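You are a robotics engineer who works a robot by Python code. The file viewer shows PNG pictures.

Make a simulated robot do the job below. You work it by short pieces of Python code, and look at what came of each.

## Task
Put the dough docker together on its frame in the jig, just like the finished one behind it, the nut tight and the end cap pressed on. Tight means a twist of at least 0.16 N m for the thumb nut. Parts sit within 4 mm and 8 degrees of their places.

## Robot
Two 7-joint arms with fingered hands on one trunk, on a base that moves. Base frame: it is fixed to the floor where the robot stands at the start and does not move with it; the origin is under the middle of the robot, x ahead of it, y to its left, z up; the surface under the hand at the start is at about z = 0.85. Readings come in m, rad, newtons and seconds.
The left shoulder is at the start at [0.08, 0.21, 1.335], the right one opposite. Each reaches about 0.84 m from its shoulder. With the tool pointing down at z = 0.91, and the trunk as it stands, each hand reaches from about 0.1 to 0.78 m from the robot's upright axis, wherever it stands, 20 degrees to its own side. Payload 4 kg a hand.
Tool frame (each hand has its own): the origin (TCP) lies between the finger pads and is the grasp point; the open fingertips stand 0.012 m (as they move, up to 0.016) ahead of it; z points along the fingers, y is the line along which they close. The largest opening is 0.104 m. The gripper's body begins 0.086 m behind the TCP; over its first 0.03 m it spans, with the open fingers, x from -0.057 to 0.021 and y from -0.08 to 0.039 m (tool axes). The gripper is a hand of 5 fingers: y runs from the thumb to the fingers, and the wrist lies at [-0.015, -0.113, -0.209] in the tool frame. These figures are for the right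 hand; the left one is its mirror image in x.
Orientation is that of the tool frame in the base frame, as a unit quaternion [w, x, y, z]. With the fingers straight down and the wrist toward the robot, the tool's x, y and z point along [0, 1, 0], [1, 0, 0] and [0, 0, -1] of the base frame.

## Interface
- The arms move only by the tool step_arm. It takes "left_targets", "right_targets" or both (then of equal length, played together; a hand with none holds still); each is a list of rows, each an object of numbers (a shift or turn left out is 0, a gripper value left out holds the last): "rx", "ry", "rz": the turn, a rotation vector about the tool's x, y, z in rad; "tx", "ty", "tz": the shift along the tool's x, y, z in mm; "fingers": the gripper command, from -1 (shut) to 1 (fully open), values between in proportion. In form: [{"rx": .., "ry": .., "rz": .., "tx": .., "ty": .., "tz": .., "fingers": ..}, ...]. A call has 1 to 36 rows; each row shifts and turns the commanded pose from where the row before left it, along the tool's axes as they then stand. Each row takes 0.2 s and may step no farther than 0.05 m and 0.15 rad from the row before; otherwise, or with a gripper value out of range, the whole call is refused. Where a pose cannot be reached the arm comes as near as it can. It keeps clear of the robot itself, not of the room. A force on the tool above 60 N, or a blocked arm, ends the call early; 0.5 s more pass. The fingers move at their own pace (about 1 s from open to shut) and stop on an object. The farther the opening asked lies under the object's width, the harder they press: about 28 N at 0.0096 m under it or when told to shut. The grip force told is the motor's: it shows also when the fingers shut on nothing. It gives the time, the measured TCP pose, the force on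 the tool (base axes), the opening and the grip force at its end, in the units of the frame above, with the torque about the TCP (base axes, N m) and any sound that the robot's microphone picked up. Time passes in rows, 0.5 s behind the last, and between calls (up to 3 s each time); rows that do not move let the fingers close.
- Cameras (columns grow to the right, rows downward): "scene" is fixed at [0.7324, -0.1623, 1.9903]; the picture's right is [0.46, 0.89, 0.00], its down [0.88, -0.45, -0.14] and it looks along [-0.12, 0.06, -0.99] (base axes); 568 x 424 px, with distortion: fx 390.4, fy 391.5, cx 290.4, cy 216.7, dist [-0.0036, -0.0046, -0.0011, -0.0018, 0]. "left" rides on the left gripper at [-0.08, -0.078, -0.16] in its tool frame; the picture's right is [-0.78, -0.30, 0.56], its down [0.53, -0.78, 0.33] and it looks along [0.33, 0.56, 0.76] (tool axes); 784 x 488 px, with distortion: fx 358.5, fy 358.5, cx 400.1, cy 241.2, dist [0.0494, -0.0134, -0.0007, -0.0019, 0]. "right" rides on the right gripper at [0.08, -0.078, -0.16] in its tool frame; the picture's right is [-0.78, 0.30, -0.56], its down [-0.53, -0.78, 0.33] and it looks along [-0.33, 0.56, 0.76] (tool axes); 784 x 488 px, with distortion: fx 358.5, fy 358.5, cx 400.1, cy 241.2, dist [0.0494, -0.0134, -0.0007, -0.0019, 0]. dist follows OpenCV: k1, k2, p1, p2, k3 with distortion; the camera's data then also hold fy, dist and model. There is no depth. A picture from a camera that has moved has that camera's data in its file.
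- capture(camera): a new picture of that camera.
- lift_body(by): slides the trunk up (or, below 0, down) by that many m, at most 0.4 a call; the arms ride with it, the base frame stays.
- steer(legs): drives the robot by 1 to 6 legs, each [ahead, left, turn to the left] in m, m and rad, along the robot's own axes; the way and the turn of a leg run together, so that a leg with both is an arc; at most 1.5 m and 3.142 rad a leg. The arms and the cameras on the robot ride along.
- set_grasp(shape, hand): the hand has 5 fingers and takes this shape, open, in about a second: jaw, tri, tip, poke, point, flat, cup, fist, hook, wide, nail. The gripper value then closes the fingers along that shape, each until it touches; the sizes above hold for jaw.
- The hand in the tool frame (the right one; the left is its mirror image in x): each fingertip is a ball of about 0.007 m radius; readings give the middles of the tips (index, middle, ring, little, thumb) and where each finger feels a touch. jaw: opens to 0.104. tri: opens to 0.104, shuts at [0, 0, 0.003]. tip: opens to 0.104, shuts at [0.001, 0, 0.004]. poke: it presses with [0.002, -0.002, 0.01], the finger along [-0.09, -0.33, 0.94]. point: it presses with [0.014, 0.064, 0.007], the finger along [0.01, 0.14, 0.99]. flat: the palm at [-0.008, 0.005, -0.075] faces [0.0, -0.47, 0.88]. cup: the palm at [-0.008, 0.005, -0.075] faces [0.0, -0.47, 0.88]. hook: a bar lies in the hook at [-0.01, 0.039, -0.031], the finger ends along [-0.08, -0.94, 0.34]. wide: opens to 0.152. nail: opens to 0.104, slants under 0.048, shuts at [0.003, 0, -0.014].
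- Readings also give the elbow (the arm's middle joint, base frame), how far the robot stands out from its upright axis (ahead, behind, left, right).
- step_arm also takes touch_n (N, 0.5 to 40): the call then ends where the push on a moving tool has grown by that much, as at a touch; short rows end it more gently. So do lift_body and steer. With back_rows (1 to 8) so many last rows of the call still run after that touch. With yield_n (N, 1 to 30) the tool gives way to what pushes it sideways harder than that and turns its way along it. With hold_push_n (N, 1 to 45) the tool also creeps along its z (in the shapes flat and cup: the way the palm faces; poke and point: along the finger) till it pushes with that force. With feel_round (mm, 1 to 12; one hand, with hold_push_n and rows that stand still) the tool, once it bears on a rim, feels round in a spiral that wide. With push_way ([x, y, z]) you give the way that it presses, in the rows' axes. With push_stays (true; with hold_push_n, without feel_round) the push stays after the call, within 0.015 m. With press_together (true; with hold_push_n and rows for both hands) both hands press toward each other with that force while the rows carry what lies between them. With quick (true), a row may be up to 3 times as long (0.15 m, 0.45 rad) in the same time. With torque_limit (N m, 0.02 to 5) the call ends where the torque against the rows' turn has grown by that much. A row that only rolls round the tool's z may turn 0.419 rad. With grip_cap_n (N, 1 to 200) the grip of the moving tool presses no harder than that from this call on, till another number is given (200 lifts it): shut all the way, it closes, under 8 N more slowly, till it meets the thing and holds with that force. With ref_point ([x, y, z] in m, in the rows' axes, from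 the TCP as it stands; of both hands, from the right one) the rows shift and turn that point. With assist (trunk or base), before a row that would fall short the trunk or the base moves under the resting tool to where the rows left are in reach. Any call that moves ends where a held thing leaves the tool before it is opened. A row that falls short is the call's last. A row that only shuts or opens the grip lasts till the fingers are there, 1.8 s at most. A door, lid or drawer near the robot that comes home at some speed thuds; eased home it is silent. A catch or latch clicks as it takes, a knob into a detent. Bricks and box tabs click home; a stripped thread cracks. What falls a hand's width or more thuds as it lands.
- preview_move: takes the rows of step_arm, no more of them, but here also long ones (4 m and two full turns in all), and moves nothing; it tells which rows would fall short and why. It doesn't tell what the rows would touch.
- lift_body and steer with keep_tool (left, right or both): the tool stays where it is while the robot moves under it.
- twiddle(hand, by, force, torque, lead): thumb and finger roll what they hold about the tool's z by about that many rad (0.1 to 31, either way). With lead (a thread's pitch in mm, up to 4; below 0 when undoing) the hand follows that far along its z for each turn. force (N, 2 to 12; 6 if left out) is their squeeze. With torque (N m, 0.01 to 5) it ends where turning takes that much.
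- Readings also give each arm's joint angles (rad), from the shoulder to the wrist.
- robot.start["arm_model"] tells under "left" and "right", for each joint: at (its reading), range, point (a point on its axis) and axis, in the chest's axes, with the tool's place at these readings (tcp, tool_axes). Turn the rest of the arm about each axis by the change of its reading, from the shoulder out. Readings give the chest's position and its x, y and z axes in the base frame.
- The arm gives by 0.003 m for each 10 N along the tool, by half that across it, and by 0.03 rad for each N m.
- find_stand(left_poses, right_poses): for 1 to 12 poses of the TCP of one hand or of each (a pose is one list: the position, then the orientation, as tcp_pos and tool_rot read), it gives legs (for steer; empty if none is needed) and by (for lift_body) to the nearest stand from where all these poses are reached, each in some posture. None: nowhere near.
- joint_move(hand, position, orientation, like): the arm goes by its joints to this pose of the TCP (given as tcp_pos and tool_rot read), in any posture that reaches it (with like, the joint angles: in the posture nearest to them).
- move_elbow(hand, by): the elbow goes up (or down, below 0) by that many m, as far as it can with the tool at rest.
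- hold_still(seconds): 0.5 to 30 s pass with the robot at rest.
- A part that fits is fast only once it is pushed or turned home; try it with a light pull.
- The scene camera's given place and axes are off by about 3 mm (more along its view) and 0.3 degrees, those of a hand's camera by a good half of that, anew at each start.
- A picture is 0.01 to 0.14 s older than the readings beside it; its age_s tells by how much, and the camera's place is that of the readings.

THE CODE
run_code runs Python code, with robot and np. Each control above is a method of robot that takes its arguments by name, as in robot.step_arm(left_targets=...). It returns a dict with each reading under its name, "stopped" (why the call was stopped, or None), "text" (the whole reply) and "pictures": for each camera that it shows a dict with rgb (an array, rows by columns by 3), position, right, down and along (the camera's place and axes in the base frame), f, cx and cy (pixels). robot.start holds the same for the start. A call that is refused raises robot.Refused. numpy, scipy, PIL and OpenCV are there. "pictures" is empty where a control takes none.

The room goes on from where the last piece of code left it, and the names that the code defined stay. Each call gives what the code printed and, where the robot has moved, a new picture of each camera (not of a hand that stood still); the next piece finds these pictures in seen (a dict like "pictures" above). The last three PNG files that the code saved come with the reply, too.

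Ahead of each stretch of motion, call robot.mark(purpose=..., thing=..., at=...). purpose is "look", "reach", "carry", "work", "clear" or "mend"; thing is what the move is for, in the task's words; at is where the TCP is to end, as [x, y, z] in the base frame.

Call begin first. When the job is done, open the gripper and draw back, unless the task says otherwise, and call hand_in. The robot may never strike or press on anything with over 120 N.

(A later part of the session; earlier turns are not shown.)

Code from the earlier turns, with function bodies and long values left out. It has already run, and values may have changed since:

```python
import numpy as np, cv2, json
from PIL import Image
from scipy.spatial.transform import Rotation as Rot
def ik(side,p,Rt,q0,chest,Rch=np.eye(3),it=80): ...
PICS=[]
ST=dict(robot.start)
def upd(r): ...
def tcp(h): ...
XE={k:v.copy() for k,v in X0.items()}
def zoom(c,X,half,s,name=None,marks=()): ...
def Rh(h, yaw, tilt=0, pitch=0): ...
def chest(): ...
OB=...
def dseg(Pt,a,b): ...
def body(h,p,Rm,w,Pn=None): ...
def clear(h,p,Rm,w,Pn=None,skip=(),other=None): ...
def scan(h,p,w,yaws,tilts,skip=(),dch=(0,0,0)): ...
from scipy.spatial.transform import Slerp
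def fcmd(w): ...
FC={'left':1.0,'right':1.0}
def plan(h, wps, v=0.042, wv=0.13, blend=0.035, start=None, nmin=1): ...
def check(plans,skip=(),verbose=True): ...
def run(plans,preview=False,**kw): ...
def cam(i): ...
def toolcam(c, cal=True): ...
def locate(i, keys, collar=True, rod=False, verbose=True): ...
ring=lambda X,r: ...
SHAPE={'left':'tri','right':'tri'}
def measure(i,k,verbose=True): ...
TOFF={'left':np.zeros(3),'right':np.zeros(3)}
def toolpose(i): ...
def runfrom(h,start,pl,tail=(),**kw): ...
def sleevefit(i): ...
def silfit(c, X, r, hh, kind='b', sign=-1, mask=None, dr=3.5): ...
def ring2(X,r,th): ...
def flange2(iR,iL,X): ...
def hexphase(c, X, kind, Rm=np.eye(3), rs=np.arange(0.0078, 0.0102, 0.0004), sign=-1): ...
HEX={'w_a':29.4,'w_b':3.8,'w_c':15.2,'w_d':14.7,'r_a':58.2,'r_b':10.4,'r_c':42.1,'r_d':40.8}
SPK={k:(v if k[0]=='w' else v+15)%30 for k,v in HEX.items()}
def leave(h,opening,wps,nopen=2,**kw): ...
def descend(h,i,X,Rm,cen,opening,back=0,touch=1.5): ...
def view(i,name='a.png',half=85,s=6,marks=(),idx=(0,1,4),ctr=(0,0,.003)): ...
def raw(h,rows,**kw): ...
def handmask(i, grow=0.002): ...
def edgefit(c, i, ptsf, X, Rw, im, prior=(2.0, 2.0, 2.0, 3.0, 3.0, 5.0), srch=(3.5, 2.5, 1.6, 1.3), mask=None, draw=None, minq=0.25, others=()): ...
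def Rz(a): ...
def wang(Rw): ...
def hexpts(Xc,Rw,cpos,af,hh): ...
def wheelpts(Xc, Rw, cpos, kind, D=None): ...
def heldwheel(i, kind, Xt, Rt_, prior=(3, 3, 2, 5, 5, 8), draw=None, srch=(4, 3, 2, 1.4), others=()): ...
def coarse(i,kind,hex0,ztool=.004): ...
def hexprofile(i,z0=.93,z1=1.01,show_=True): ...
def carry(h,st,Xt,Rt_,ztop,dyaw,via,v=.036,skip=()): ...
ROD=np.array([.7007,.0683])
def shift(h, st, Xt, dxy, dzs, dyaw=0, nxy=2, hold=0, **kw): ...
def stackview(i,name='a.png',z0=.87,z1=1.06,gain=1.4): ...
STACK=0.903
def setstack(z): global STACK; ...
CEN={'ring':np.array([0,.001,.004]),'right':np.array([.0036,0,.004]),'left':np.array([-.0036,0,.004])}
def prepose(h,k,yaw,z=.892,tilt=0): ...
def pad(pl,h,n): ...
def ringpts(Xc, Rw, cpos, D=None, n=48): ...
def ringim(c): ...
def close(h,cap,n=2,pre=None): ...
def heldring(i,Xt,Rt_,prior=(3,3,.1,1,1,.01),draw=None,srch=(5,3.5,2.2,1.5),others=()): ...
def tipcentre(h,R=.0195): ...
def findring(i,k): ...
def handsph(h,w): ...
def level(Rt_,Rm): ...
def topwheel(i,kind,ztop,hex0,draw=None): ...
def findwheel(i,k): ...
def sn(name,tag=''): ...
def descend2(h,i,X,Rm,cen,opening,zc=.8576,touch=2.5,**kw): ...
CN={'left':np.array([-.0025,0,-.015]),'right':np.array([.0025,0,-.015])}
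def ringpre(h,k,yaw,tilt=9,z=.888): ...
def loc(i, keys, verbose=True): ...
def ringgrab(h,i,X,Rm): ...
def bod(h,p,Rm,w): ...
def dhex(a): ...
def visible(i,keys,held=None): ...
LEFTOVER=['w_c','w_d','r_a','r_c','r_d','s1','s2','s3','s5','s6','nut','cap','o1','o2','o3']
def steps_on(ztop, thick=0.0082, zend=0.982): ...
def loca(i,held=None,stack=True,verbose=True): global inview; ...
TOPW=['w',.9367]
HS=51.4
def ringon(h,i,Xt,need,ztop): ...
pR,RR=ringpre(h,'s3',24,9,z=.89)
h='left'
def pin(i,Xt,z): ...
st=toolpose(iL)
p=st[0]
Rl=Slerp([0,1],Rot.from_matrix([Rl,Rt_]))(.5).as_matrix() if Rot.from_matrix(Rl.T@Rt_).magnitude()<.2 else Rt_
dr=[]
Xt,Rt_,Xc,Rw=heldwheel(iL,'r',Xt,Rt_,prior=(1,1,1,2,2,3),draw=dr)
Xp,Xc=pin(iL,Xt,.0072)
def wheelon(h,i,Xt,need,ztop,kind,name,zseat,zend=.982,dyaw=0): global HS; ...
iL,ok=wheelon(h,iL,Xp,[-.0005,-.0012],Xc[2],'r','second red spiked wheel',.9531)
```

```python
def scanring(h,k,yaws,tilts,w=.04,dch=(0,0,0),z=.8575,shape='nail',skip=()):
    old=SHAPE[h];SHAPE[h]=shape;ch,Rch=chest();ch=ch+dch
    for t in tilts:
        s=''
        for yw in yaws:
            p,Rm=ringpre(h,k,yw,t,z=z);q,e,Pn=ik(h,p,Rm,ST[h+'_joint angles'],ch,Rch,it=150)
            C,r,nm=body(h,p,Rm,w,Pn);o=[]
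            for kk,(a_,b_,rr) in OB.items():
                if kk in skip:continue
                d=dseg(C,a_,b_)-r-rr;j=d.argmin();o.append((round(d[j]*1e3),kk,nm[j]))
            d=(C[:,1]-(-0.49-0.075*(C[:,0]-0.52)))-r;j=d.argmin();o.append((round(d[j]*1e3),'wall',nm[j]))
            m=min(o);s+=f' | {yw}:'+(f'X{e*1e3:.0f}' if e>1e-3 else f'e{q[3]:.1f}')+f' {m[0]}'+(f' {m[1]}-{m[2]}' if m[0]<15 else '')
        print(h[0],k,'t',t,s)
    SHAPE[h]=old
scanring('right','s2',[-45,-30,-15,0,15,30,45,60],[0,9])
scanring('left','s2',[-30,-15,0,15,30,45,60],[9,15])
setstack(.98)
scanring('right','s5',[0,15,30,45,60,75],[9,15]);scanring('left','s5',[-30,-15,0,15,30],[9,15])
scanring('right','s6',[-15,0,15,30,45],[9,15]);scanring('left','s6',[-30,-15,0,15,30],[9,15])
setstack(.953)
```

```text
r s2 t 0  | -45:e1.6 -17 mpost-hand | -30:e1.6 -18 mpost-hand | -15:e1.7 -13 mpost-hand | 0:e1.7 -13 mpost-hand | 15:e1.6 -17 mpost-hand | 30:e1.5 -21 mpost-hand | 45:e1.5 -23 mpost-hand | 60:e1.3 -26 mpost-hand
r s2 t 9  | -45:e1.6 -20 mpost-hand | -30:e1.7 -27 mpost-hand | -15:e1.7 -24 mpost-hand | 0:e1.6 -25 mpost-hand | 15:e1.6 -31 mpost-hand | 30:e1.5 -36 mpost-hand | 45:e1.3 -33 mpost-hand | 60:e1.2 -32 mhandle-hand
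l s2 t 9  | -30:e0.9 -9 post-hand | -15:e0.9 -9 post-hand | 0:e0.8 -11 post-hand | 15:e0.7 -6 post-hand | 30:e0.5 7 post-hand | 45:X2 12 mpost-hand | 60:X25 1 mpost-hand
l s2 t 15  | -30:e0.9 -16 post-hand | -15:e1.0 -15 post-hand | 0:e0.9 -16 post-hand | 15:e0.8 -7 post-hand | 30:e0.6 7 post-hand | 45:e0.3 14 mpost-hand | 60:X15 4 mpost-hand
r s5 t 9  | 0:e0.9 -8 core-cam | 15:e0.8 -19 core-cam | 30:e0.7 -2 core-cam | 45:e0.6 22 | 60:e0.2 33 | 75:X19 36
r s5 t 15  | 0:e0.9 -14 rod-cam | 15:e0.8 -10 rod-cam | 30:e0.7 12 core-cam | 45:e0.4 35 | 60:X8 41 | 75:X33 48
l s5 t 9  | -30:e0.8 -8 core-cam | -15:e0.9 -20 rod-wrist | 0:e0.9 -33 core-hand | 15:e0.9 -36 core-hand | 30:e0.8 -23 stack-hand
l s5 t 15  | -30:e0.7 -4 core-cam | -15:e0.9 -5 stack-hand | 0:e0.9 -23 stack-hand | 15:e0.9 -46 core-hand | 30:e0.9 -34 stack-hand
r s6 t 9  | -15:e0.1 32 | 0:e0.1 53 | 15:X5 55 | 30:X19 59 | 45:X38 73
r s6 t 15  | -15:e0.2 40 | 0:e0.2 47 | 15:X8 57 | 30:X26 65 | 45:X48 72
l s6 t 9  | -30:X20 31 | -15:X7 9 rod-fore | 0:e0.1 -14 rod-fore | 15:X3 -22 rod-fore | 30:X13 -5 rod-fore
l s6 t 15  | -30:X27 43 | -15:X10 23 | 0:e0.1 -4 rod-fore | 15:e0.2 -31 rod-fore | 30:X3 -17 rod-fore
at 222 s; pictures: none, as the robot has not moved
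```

```python
h='left';p0,R0=tcp(h);pW=np.array([.60,.27,1.06]);RW=Rh('left',0,5)
ch,Rch=chest()
for yr,t in((-20,0),(10,9),(30,9)):
    for zr in(1.10,.99):
        B,_,_=bod('right',[.705,.066,zr],Rh('right',yr,t),.075);_,Pn,e=bod('left',pW,RW,.104);print(yr,zr,clear('left',pW,RW,.104,Pn,(),B),end=' | ')
plL=plan(h,[(p0+[0,0,.105],R0,.075),(np.array([.65,.18,1.095]),RW,.075),(pW,RW,.075)],v=.04,blend=.03)
w,e=check({h:plL},skip=('core',));assert w[h][0]>.01 and e<.001
run({h:plL})
h='right';iR=sn(h,'s3 pre');loc(iR,['s5','s6','o1','o2']);XR=findring(iR,'s3')
p,Rm=toolpose(iR);print('cen now',p+Rm@CN[h])
zoom(cam(iR),XR,50,7,'a.png',marks=[ring(XR,.0136),ring(XR,.0098)]);
```

```text
-20 1.1 (np.float64(0.08), 'other wrist', 'cam') | -20 0.99 (np.float64(0.063), 'other cam', 'hand') | 10 1.1 (np.float64(0.099), 'other cam', 'cam') | 10 0.99 (np.float64(0.107), 'other cam', 'cam') | 30 1.1 (np.float64(0.119), 'other cam', 'cam') | 30 0.99 (np.float64(0.126), 'other cam', 'cam') | clearance {'left': (np.float64(0.018), 'rod', 'hand', 0)} ik 0.0 rows 10
left t 224.5 p [0.6005 0.2712 1.0604] F [-1.1, -0.7, -0.3] T [0.0, -0.02, 0.0] w 0.0766 g 0.0 tips [-0.0082  0.0451  0.0038] [-0.0002 -0.0462  0.0032] elbow [0.3395, 0.2452, 1.0105] stop None
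   off [0.5 1.2 0.4] mm [-0.11  0.06 -0.41] deg
    {"left joints allow a turn about the tool's z of": [3.665, -3.84]}
pic 97 pe [ 0.1  0.2 -0.6  0.5 -0.6  0.2] chi2 5.7 {'s5': 0.11, 's6': 0.21, 'o1': 0.18, 'o2': 0.25} dropped []
s3 [ 0.7771 -0.1195  0.8585] 0.21 [79]
cen now [ 0.7768 -0.1203  0.8916]
at 224 s; pictures: scene, left, a.png
```

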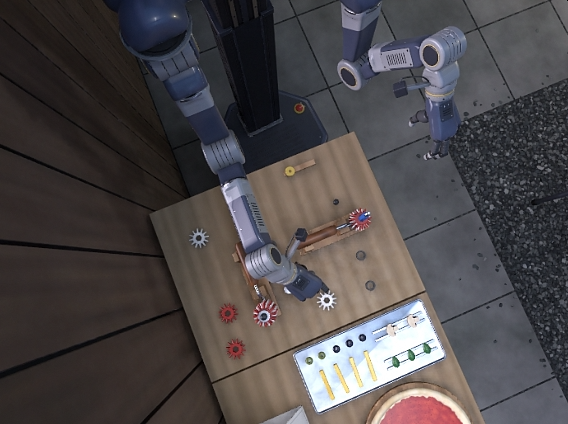

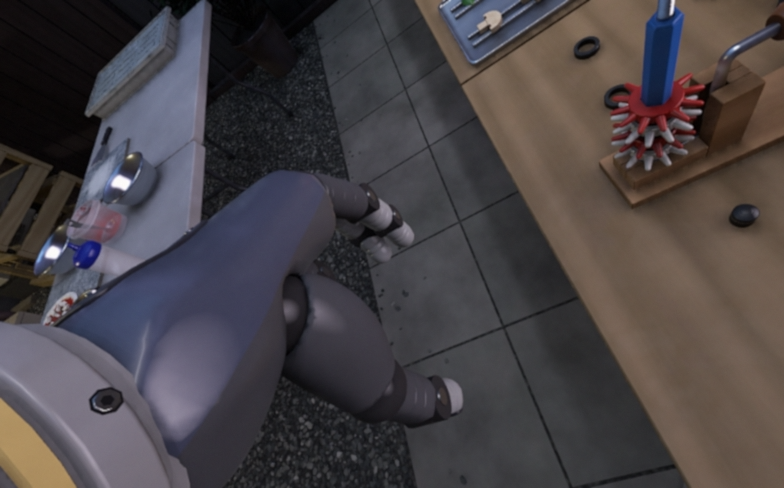

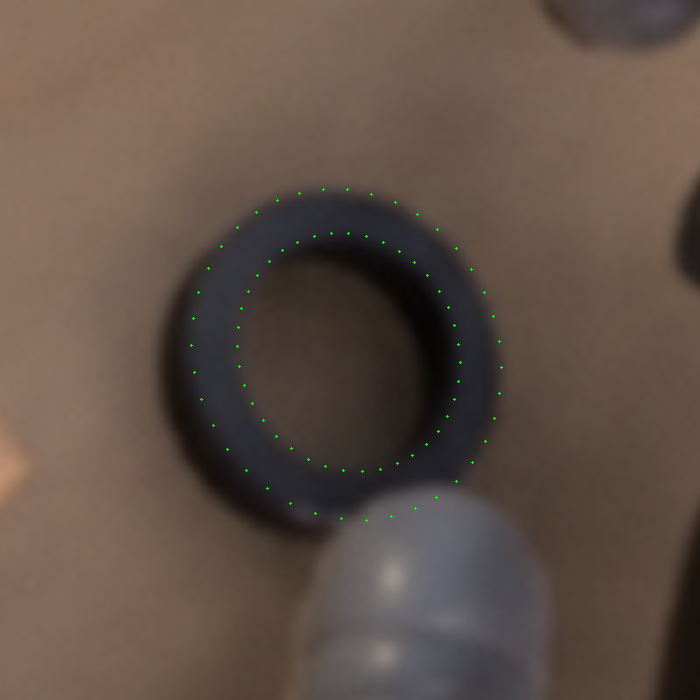

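```python
robot.mark(purpose='reach',thing='fourth spacer ring',at=[.777,-.1195,.8425])
iR=ringgrab(h,iR,XR+[.0003,-.0007,0],RR)
LEFTOVER.remove('s3')
view(iR,'b.png',half=60,s=5,idx=(0,4),ctr=(0,0,-.012))
loc(iR,['s5','s6','o1','o2']);p,Rm=toolpose(iR)
Xt,Rt_,Xc,Rw=heldring(iR,Rm.T@(np.r_[XR[:2],.8585]-p),Rm.T,prior=(3,3,.1,1,1,.01));print(Xt)
assert abs(Xt[0]-.003)<.0016 and abs(ST[h+'_width']-.022)<.002 and ST[h+'_grip_force']>3.5
robot.mark(purpose='carry',thing='fourth spacer ring',at=[.70,.066,1.053])
carry(h,(p,Rm),Xt,Rt_,1.068,-16,[(p+[0,0,.06],0),(p+[0,.005,.16],0),(np.array([.745,-.03,1.07]),.7)],v=.036)
iR=sn(h,'s3 over rod');loca(iR,(Xt,.016))
dr=[];Xt,Rt_,Xc,Rw=heldring(iR,Xt,Rt_,prior=(2,2,.3,6,6,.01),draw=dr);print(Xt,'need',(np.array(ROD)-Xc[:2])*1e3)
Image.fromarray(dr[0]).save('a.png')
```

```text
right t 227.3 p [ 0.7779 -0.1199  0.8428] F [-0.2, 0.7, -1.0] T [0.0, 0.01, 0.0] w 0.0397 g 0.1 tips [ 0.0023  0.0263 -0.0147] [ 0.0025 -0.0276 -0.0158] elbow [0.393, -0.1784, 1.032] stop stopped in row 12 (right hand): the force on the tool changed by as much as was asked; the commanded pose now lies on the row's line, as far along as the tool got
tip z 0.8576 0.8589 None
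right t 229.4 p [ 0.7774 -0.1204  0.8426] F [-0.4, 0.4, 1.4] T [0.02, -0.02, 0.01] w 0.0224 g 4.5 tips [ 0.0025  0.0171 -0.0144] [ 0.0029 -0.0198 -0.0151] elbow [0.392, -0.1838, 1.0295] stop None
    {'right_touch': [[0.0019, 0.0129, -0.0121], None, None, None, [0.0017, -0.0158, -0.0133]]}
pic 98 pe [ 0.4 -0.2 -0.8 -0.3 -1.1  0.1] chi2 5.4 {'s5': 0.09, 's6': 0.2, 'o1': 0.09, 'o2': 0.17} dropped []
ring [ 0.7749 -0.12    0.8585] tilt [-0.5  0.3] {'n': [50], 'med': 0.17, 'sd': array([0.08, 0.07, 0.1 , 0.53, 0.55, 0.01]), 'dil': array([-0.21]), 'bias': {0: -0.1, 1: 0.16, 2: -0.03, 3: 0.0}}
[ 0.0034 -0.0017 -0.0153]
clearance {'right': (np.float64(0.012), 'rod', 'tip', 12)} ik 0.0001 rows 13
right t 232.8 p [0.7014 0.0681 1.0506] F [0.2, 0.4, -0.3] T [0.01, -0.02, 0.01] w 0.022 g 4.9 tips [ 0.0022  0.0184 -0.0133] [ 0.0029 -0.0198 -0.0151] elbow [0.4051, -0.111, 1.0512] stop None
    {'right_touch': [[0.0023, 0.0125, -0.0136], None, None, None, [0.0038, -0.0148, -0.0139]]}
stack wheel [ 1.1  0.  -0. ] 52.1 [58] 0.28
pic 99 pe [-0.3  0.7  0.2  0.3 -0.3  1.2] chi2 8.2 {'cap': 0.22, 'top': 0.67} dropped []
ring [0.6979 0.069  1.0658] tilt [-0.4 -0.7] {'n': [55], 'med': 0.21, 'sd': array([0.18, 0.12, 0.32, 0.71, 0.69, 0.01]), 'dil': array([-0.48]), 'bias': {0: -0.01, 1: -0.76, 2: -0.45, 3: 0.11}}
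[ 0.0036 -0.0019 -0.0153] need [ 2.849  -0.6645]
at 233 s; pictures: scene, right, b.png, a.png
```

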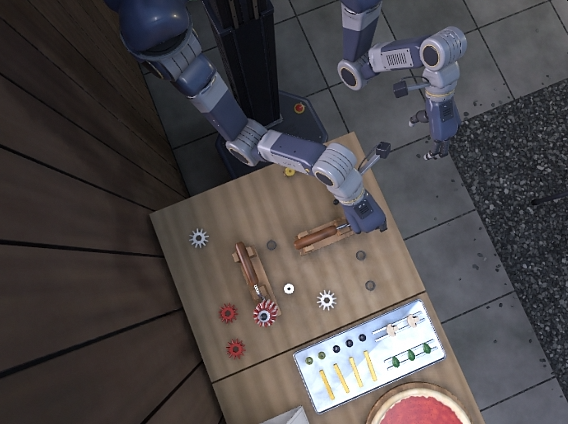

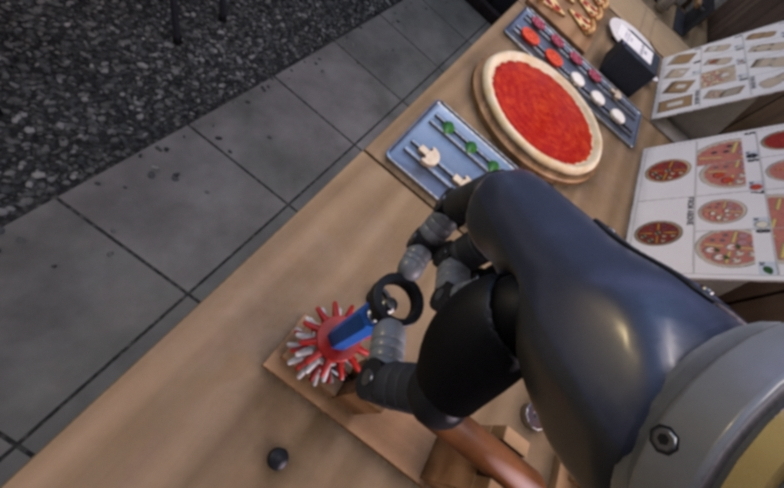

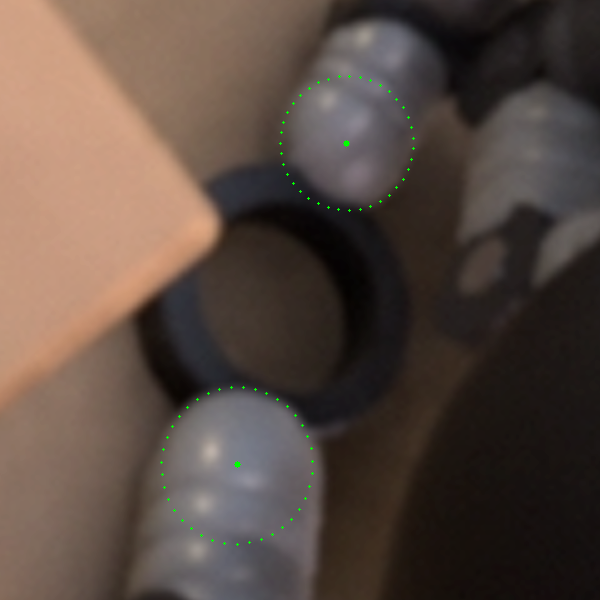

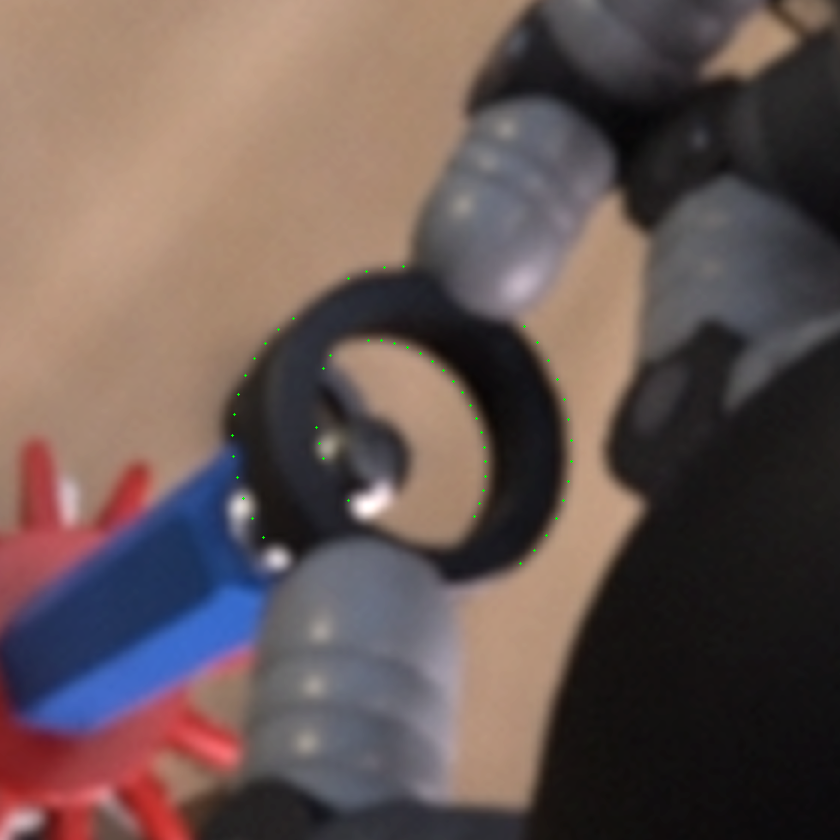

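```python
need=np.array(ROD)-Xc[:2]
shift(h,toolpose(iR),Xt,need*.65,[1,4,10,10,5,2],0)
iR=sn(h,'s3 over hex');loca(iR,(Xt,.016))
dr=[];Xt,Rt_,Xc,Rw=heldring(iR,Xt,Rt_,prior=(1,1,.3,3,3,.01),draw=dr);print(Xt,'need',(np.array(ROD)-Xc[:2])*1e3)
zoom(cam(iR),np.r_[ROD,1.03],60,7,'a.png',marks=[ring(np.r_[ROD,1.052],.003),ring(Xc,.0136)]);
```

```text
right t 234.3 p [0.7012 0.067  1.0205] F [-0.7, -0.1, 0.1] T [0.0, -0.02, 0.04] w 0.022 g 5.3 tips [ 0.0022  0.0184 -0.0133] [ 0.0029 -0.0198 -0.0151] elbow [0.3928, -0.1202, 1.0417] stop None
    {'right_touch': [[0.0014, 0.0137, -0.0136], None, None, None, [0.0037, -0.0151, -0.0142]]}
stack wheel [ 1.   0.2 -0. ] 52.4 [47] 0.25
pic 100 pe [-0.2  0.6 -0.2  0.7  0.3  0. ] chi2 1.8 {'top': 0.14} dropped []
ring [0.6998 0.068  1.0356] tilt [ 1.3 -0.7] {'n': [42], 'med': 0.23, 'sd': array([0.19, 0.12, 0.3 , 0.92, 1.  , 0.01]), 'dil': array([-0.51]), 'bias': {0: 0.09, 1: -0.16, 2: -0.49, 3: 0.14}}
[ 0.0036 -0.0016 -0.0154] need [0.9294 0.3326]
at 234 s; pictures: scene, right, a.png
```

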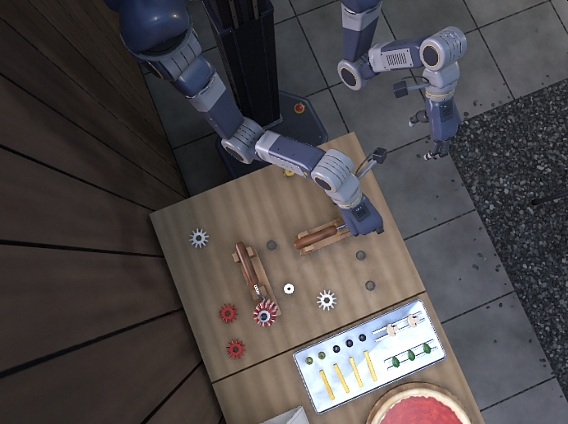

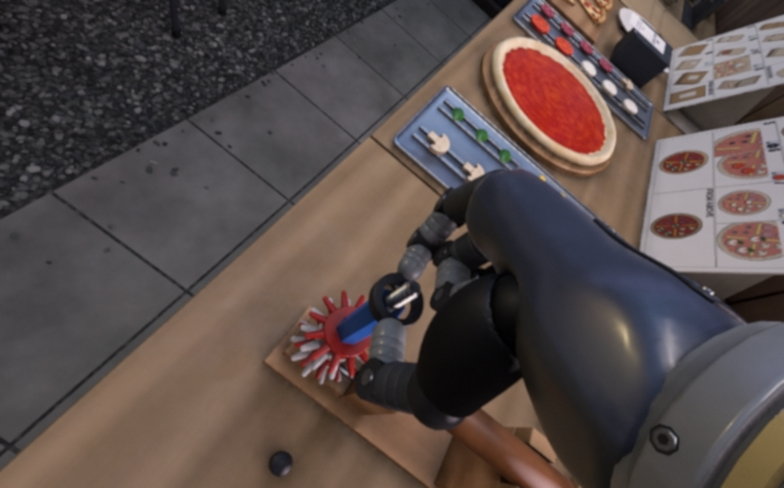

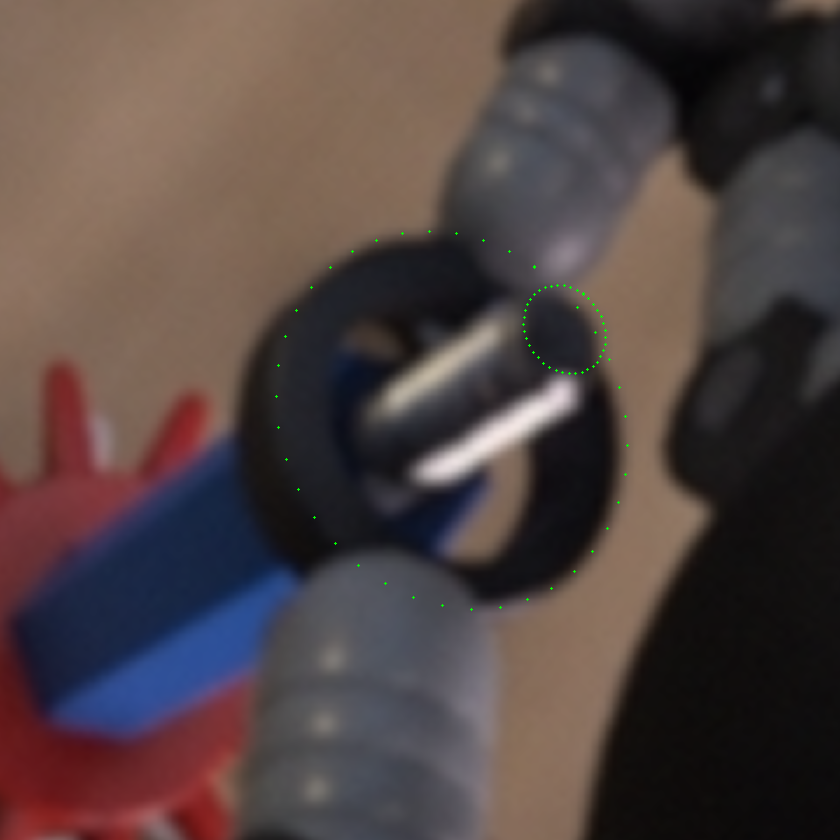

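```python
def ringrelease(h,name,a):
    robot.mark(purpose='clear',thing=name,at=[float(v) for v in tcp(h)[0]+[0,0,.095]])
    raw(h,[dict(fingers=fcmd(.04))],grip_cap_n=12)
    j=sn(h,name+' released');b=zoom(cam(j),np.r_[ROD,.99],90,4)[0];Image.fromarray(np.hstack([a,b])).save('a.png');setstack(STACK+.009);return j
iR,ok,a=ringon(h,iR,Xt,[.0007,.0003],Xc[2]);print(ok)
if ok:
    iR=ringrelease(h,'fourth spacer ring',a)
    pR,RR,cR=prepose(h,'w_c',SPK['w_c']+7.2-30);p0,R0=tcp(h)
    plR=plan(h,[(p0+[0,0,.095],R0,.04),(np.array([.585,-.13,1.08]),RR,.05),(pR+[0,.01,.13],RR,.06),(pR,RR,.076)],v=.042,blend=.03)
    check({h:plR},skip=('core','rod'));check({h:plR[3:]});scan(h,pR,.104,[-7.6],[0])
```

```text
right t 237.0 p [0.7046 0.0667 0.9955] F [-0.7, -0.2, 0.0] T [-0.01, -0.01, -0.01] w 0.022 g 5.0 tips [ 0.0022  0.0184 -0.0133] [ 0.0029 -0.0198 -0.0151] elbow [0.3818, -0.1277, 1.0329] stop None
    {'right_touch': [[0.0025, 0.0133, -0.0127], None, None, None, [0.0047, -0.0148, -0.0141]]}
True
right t 238.5 p [0.7043 0.0669 0.9955] F [0.0, -0.1, 0.3] T [0.01, -0.02, 0.02] w 0.0415 g 0.1 tips [ 0.002   0.0284 -0.014 ] [ 0.0018 -0.0278 -0.0154] elbow [0.3818, -0.1277, 1.0329] stop None
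clearance {'right': (np.float64(0.055), 'wall', 'wrist', 17)} ik 0.0001 rows 18
clearance {'right': (np.float64(0.055), 'rod', 'tip', 0)} ik 0.0001 rows 15
r t 0  -7.6:e1.9/54
at 239 s; pictures: scene, right, a.png
```

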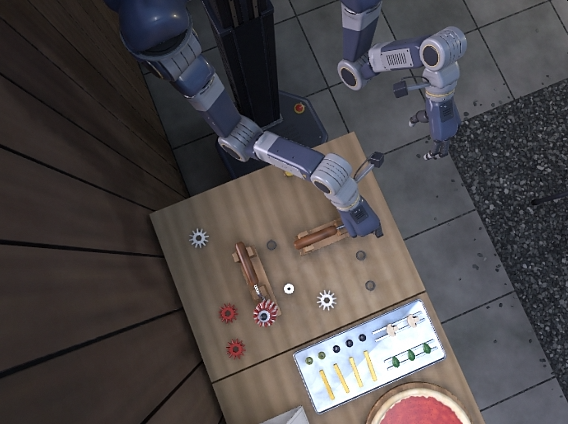

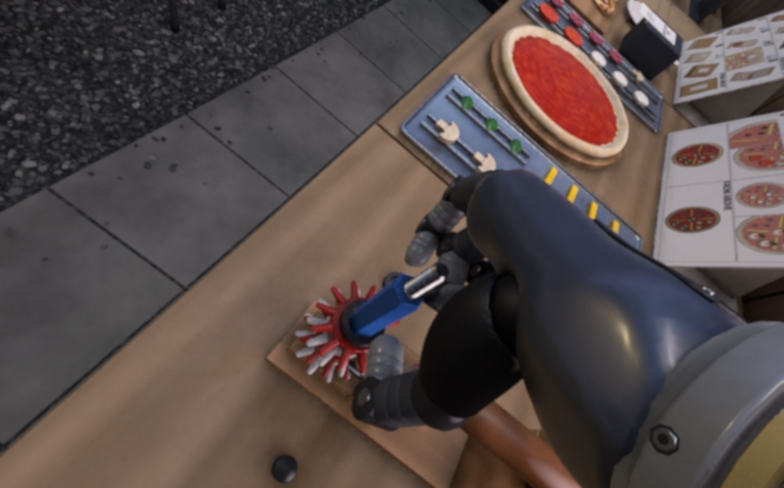

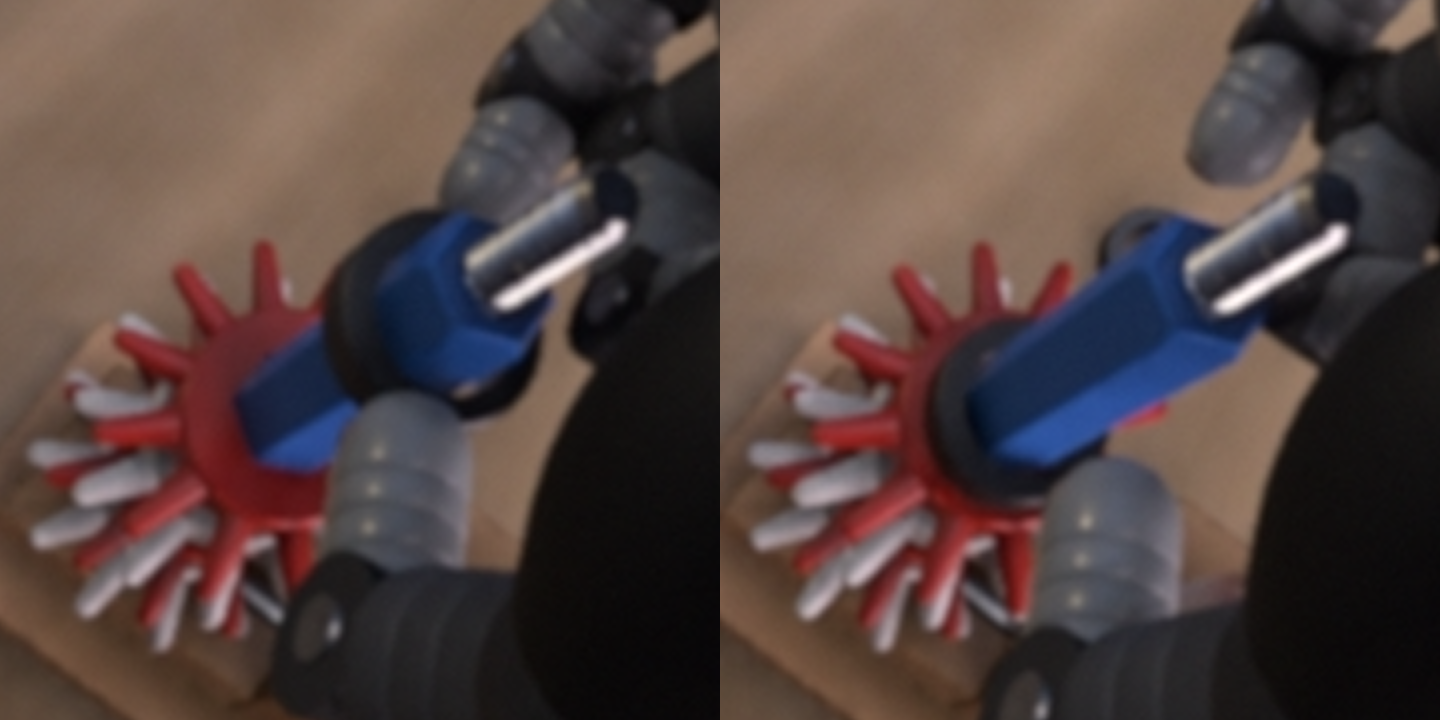

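```python
def wheelgrab(h,k,name,Rm,lms):
    j=sn(h,k+' pre');loc(j,lms);XW,hx=findwheel(j,k)
    assert np.linalg.norm(XW[:2]-XE[k][:2])<.003 and abs((hx-HEX[k]+30)%60-30)<2.5
    robot.mark(purpose='reach',thing=name,at=[float(XW[0]),float(XW[1]),.862])
    r=descend(h,j,XW,Rm,CEN[h],.076,back=1.0)
    close(h,5,n=3)
    j=sn(h,k+' gripped');loc(j,[m for m in lms if m!=k])
    Xt,Rt_=coarse(j,k[0],hx+(4 if h=='right' else -4),.007);dr=[];Xt,Rt_,Xc,Rw=heldwheel(j,k[0],Xt,Rt_,draw=dr);print(Xt)
    Image.fromarray(dr[0]).save('a.png');return j,Xt,Rt_,Xc,Rw
robot.mark(purpose='reach',thing='third white spiked wheel',at=[float(v) for v in pR])
run({h:plR})
upd(robot.set_grasp(shape='tri',hand=h));SHAPE[h]='tri';FC[h]=1
iR,Xt,Rt_,Xc,Rw=wheelgrab(h,'w_c','third white spiked wheel',RR,['w_c','r_c','r_d'])
```

```text
right t 243.2 p [ 0.5297 -0.3632  0.894 ] F [0.3, -0.1, 0.7] T [0.0, -0.05, 0.01] w 0.0761 g 0.1 tips [-0.0005  0.0447  0.0045] [-0.0003 -0.0466  0.0029] elbow [0.2197, -0.1598, 0.9971] stop None
   off [-3.6  1.8 -2. ] mm [ 0.31  0.21 -0.26] deg
    {"right joints allow a turn about the tool's z of": [2.094, -1.047]}
pic 103 pe [ 1.2  0.1  0.4  0.1 -0.7  1.1] chi2 7.2 {'w_c': 0.17, 'r_c': 0.18, 'r_d': 0.06} dropped []
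w_c [-0.3215  0.0751 -0.0021] 15.156545407635786 [108] 0.21
right t 247.4 p [ 0.5336 -0.3647  0.8619] F [-0.3, 0.1, -1.1] T [0.02, 0.01, 0.01] w 0.0761 g 0.2 tips [0.0082 0.0451 0.0039] [-0.0016 -0.0461  0.0025] elbow [0.2061, -0.1559, 0.9988] stop None
    {'a touch in row 10; it went on from row 14': ''}
right t 249.9 p [ 0.5345 -0.3638  0.8657] F [1.4, 0.5, 5.2] T [0.03, 0.03, -0.01] w 0.0244 g 5.1 tips [0.0094 0.0175 0.0062] [-0.0014 -0.025   0.0042] elbow [0.2101, -0.1559, 0.9982] stop None
    {'right_touch': [[0.0098, 0.0157, 0.0089], None, None, None, [0.0001, -0.0227, 0.0095]]}
[[0.0094, 0.0175, 0.0062], [-0.0087, 0.026, 0.004]] [-0.0014, -0.025, 0.0042]
pic 104 pe [ 0.5  0.6  0.2  1.3 -1.1 -1.1] chi2 5.7 {'r_c': 0.11, 'r_d': 0.19} dropped []
wheel [ 0.5319 -0.3603  0.8581] hex,tilt (np.float64(21.213184937724737), array([1.4, 0. ])) {'n': [84], 'med': 0.2, 'sd': array([0.18, 0.21, 0.46, 0.45, 0.5 , 0.17]), 'dil': array([0.04]), 'bias': {0: -0.12, 1: 0.01, 2: 0.06}}
[ 0.0042 -0.0038  0.0068]
at 250 s; pictures: scene, right, a.png
```

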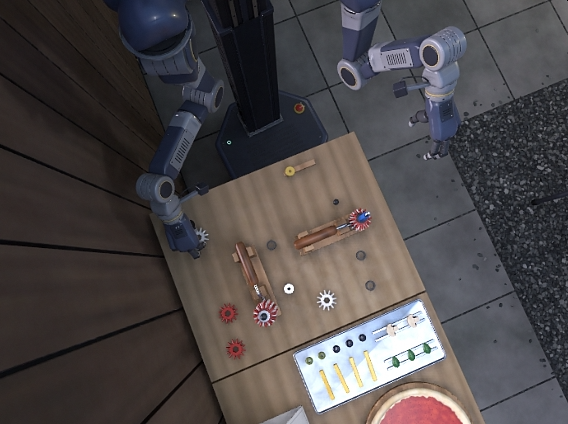

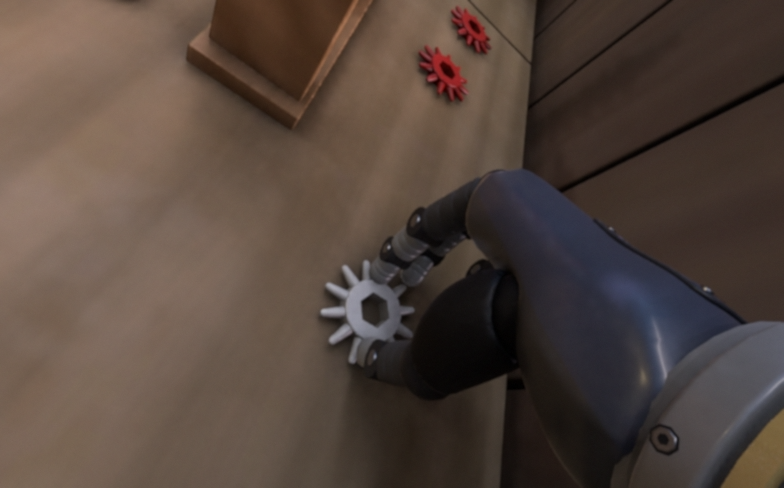

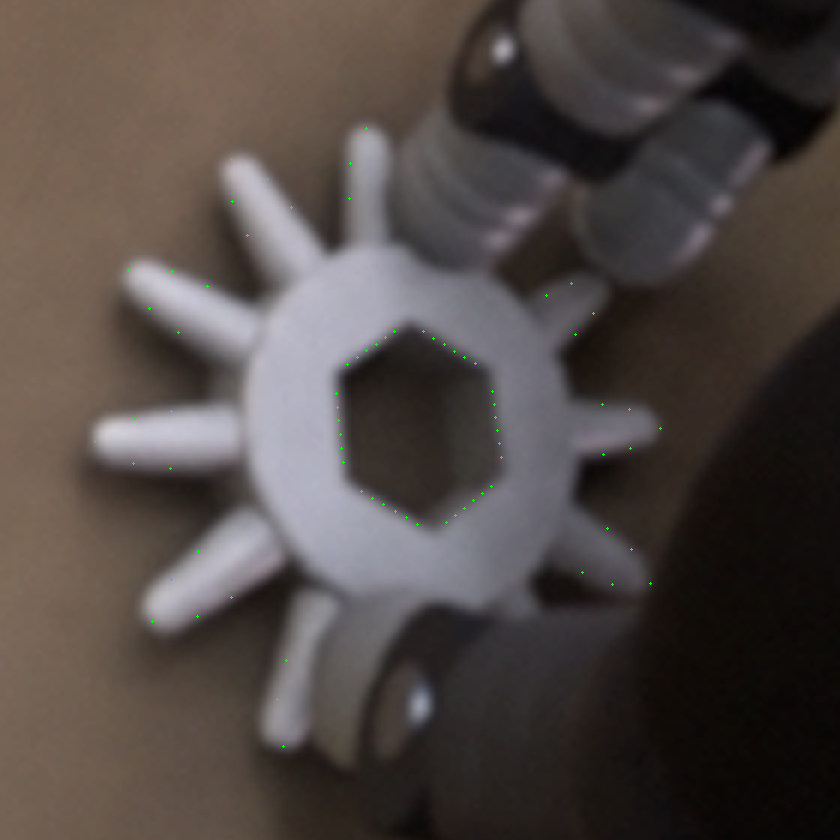

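```python
LEFTOVER.remove('w_c')
robot.mark(purpose='carry',thing='third white spiked wheel',at=[.705,.066,1.075])
st=toolpose(iR);p=st[0]-[0,0,.002]
carry(h,(p,st[1]),Xt,Rt_,1.068,dhex(wang(Rw)[0])%60,[(p+[0,0,.06],0),(p+[-.01,.04,.15],.15),(np.array([.59,-.10,1.06]),.65)],v=.036)
iR=sn(h,'w_c over rod');loca(iR,(Xt,.03))
dr=[];Xt,Rt_,Xc,Rw=heldwheel(iR,'w',Xt,Rt_,prior=(1.5,1.5,1.5,3,3,3),draw=dr);Xp,Xc=pin(iR,Xt,.0065);print(Xt,Xc,'need',(np.array(ROD)-Xc[:2])*1e3,dhex(wang(Rw)[0]))
Image.fromarray(dr[0]).save('a.png')
```

```text
clearance {'right': (np.float64(0.015), 'rod', 'tip', 18)} ik 0.0002 rows 19
right t 255.1 p [0.7036 0.0676 1.0728] F [1.0, 0.2, 1.4] T [0.0, 0.04, 0.01] w 0.0267 g 5.0 tips [0.0093 0.0171 0.0051] [-0.0016 -0.0248  0.0028] elbow [0.4264, -0.1183, 1.0618] stop None
    {'right_touch': [[0.0101, 0.0168, 0.0109], [-0.0106, 0.0219, 0.0102], None, None, [-0.0019, -0.0247, 0.0082]]}
stack wheel [ 1.2  0.5 -0. ] 52.2 [58] 0.32
pic 105 pe [-0.3  0.7 -0.3  1.   0.5  0.1] chi2 2.8 {'top': 0.18} dropped ['cap']
wheel [0.6965 0.0705 1.0678] hex,tilt (np.float64(52.45957658904027), array([ 1. , -1.1])) {'n': [75], 'med': 0.27, 'sd': array([0.4 , 0.11, 0.63, 0.62, 0.67, 0.24]), 'dil': array([-0.22]), 'bias': {0: 0.15, 1: 0.02, 2: -0.02}}
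[ 0.0044 -0.0047  0.005 ] [0.6974 0.0701 1.0663] need [ 3.2732 -1.8415] -0.10295530923168172
at 255 s; pictures: scene, right, a.png
```

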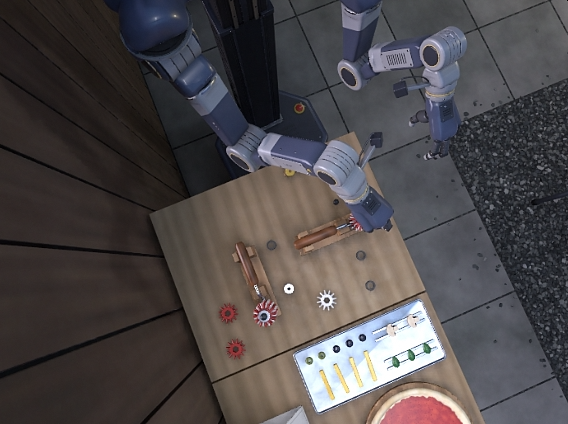

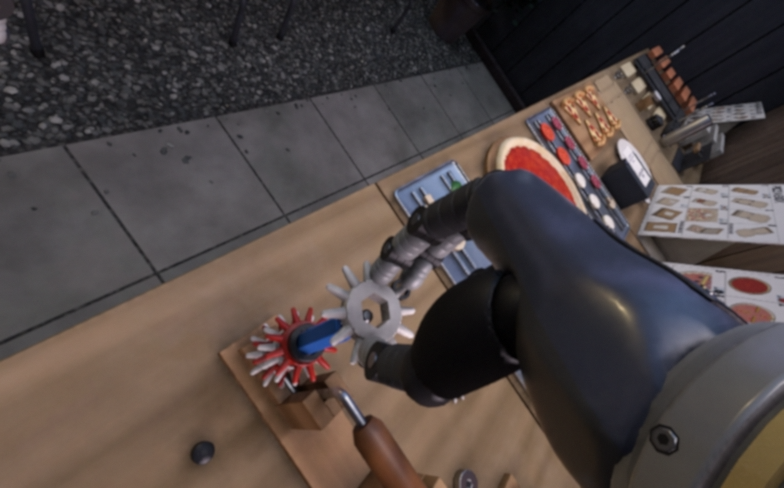

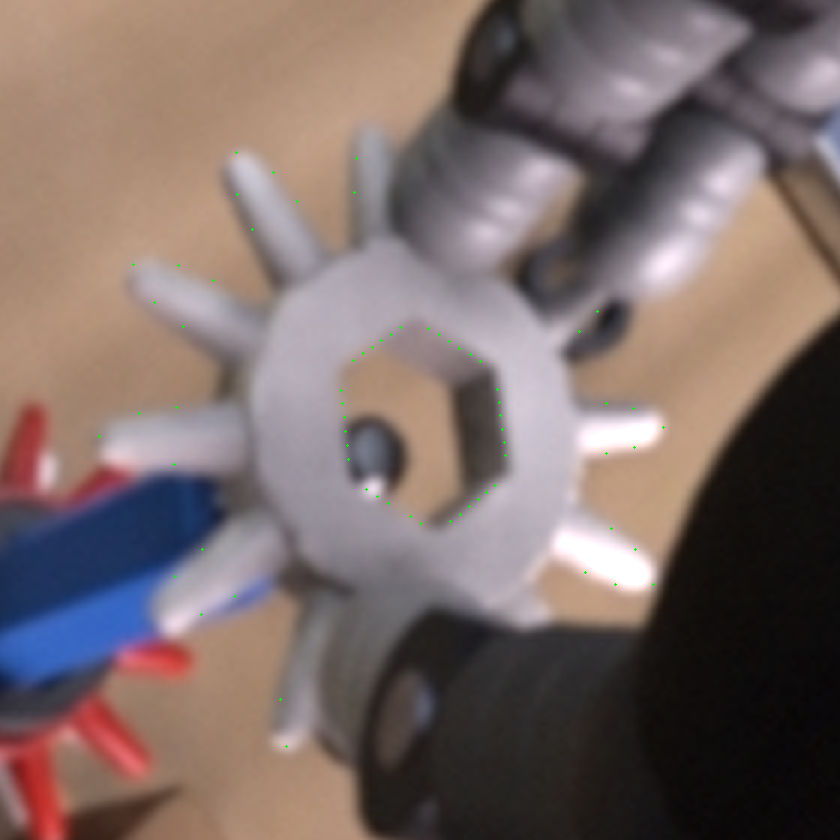

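```python
need=np.array(ROD)-Xc[:2]
shift(h,toolpose(iR),Xp,need*.8,[.5,3,10,11,5,2],0)
iR=sn(h,'w_c over hex');loca(iR,(Xp,.03))
dr=[];Xt,Rt_,Xc,Rw=heldwheel(iR,'w',Xt,Rt_,prior=(1,1,1,2,2,3),draw=dr);Xp,Xc=pin(iR,Xt,.0063);print(Xt,Xc,'need',(np.array(ROD)-Xc[:2])*1e3,dhex(wang(Rw)[0]))
zoom(cam(iR),np.r_[ROD,1.03],60,7,'a.png',marks=[ring(np.r_[ROD,1.052],.003)]);
```

```text
right t 256.6 p [0.7049 0.067  1.0401] F [0.4, -0.4, -0.5] T [-0.02, -0.03, 0.01] w 0.0267 g 4.6 tips [0.0093 0.0171 0.0051] [-0.0016 -0.0248  0.0028] elbow [0.4099, -0.1248, 1.0476] stop None
    {'right_touch': [[0.0102, 0.0173, 0.0112], [-0.0104, 0.0225, 0.0109], None, None, [-0.0026, -0.0239, 0.0091]]}
stack wheel [ 1.5 -0.3 -0. ] 52.6 [49] 0.22
pic 106 pe [-0.7  0.5 -0.3  0.9  0.7  1.5] chi2 9.5 {'cap': 0.16, 'top': 0.63} dropped []
wheel [0.6985 0.0688 1.0346] hex,tilt (np.float64(52.73430413113421), array([ 1.6, -0.3])) {'n': [75], 'med': 0.35, 'sd': array([0.28, 0.1 , 0.48, 0.47, 0.53, 0.17]), 'dil': array([-0.07]), 'bias': {0: 0.18, 1: -0.05, 2: -0.09}}
[ 0.0043 -0.0046  0.0049] [0.6994 0.0685 1.0332] need [ 1.2734 -0.2329] -0.3776828513256234
at 257 s; pictures: scene, right, a.png
```

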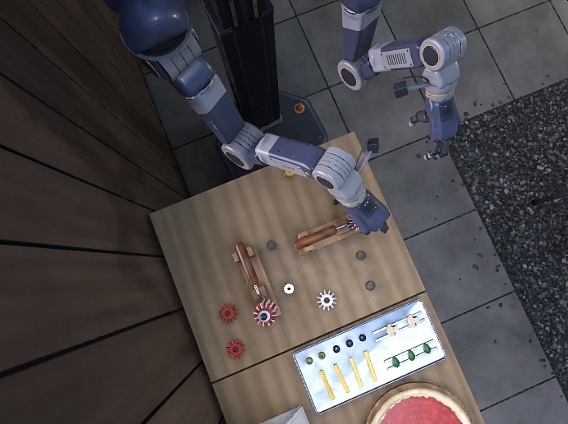

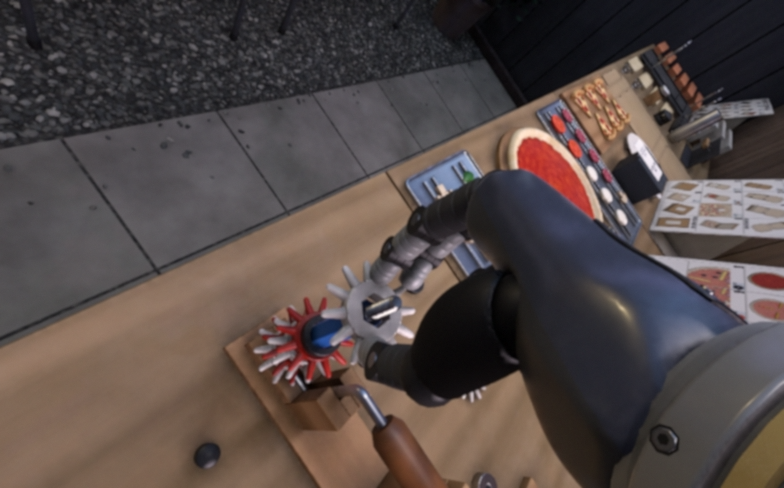

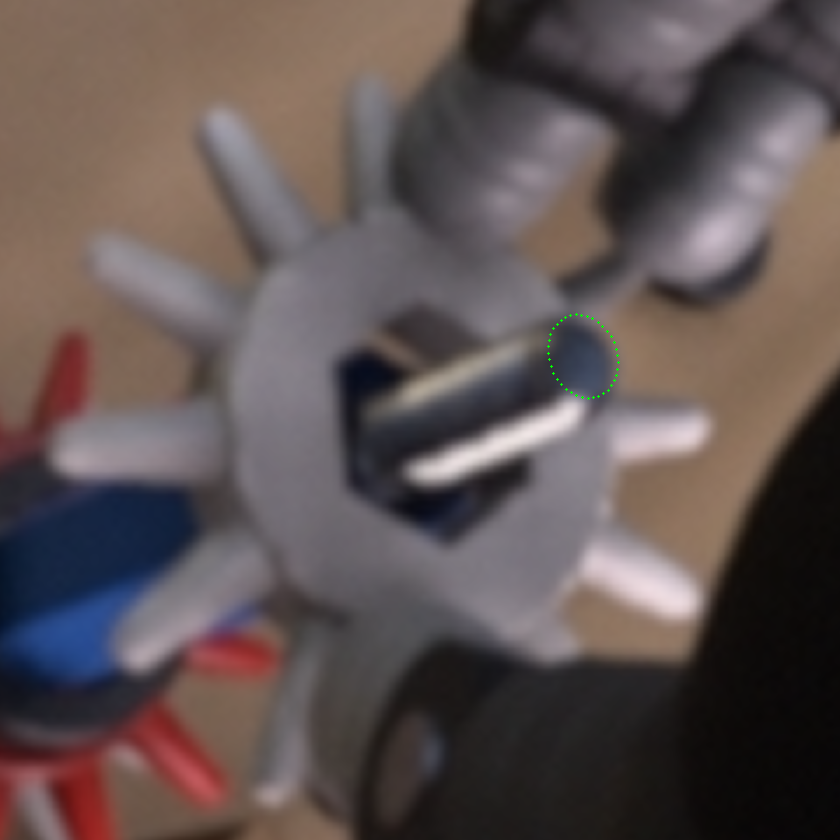

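```python
iR,ok=wheelon(h,iR,Xp,[.0011,-.0001],Xc[2],'w','third white spiked wheel',.9702,dyaw=-.3);print(ok,HS)
```

```text
right t 260.4 p [0.7077 0.0662 0.9888] F [-0.4, 0.3, 0.7] T [0.0, 0.03, 0.0] w 0.0266 g 5.1 tips [0.0093 0.0171 0.0051] [-0.0016 -0.0248  0.0028] elbow [0.3867, -0.1357, 1.0316] stop None
    {'right_touch': [[0.0106, 0.0172, 0.0109], [-0.0105, 0.022, 0.0116], None, None, [-0.0023, -0.0246, 0.0089]]}
wheel [0.7027 0.0673 0.9853] hex,tilt (np.float64(52.04996560849838), array([-0.3, -0.3])) {'n': [51], 'med': 0.35, 'sd': array([0.41, 0.18, 0.69, 0.48, 0.92, 0.21]), 'dil': array([0.29]), 'bias': {0: 0.07, 1: -0.06, 2: 0.01}}
right t 261.4 p [0.7077 0.0662 0.9892] F [-0.1, -0.7, 0.1] T [-0.03, 0.0, 0.01] w 0.0753 g 0.1 tips [0.0086 0.0438 0.0045] [-0.0002 -0.0452  0.0032] elbow [0.3879, -0.134, 1.0354] stop None
no landmarks
top wheel [0.7033 0.0674 0.9717] (np.float64(52.30442538041195), array([ 0.2, -0.1])) [56] 0.19
True 52.30442538041195
at 261 s; pictures: scene, right, a.png
```

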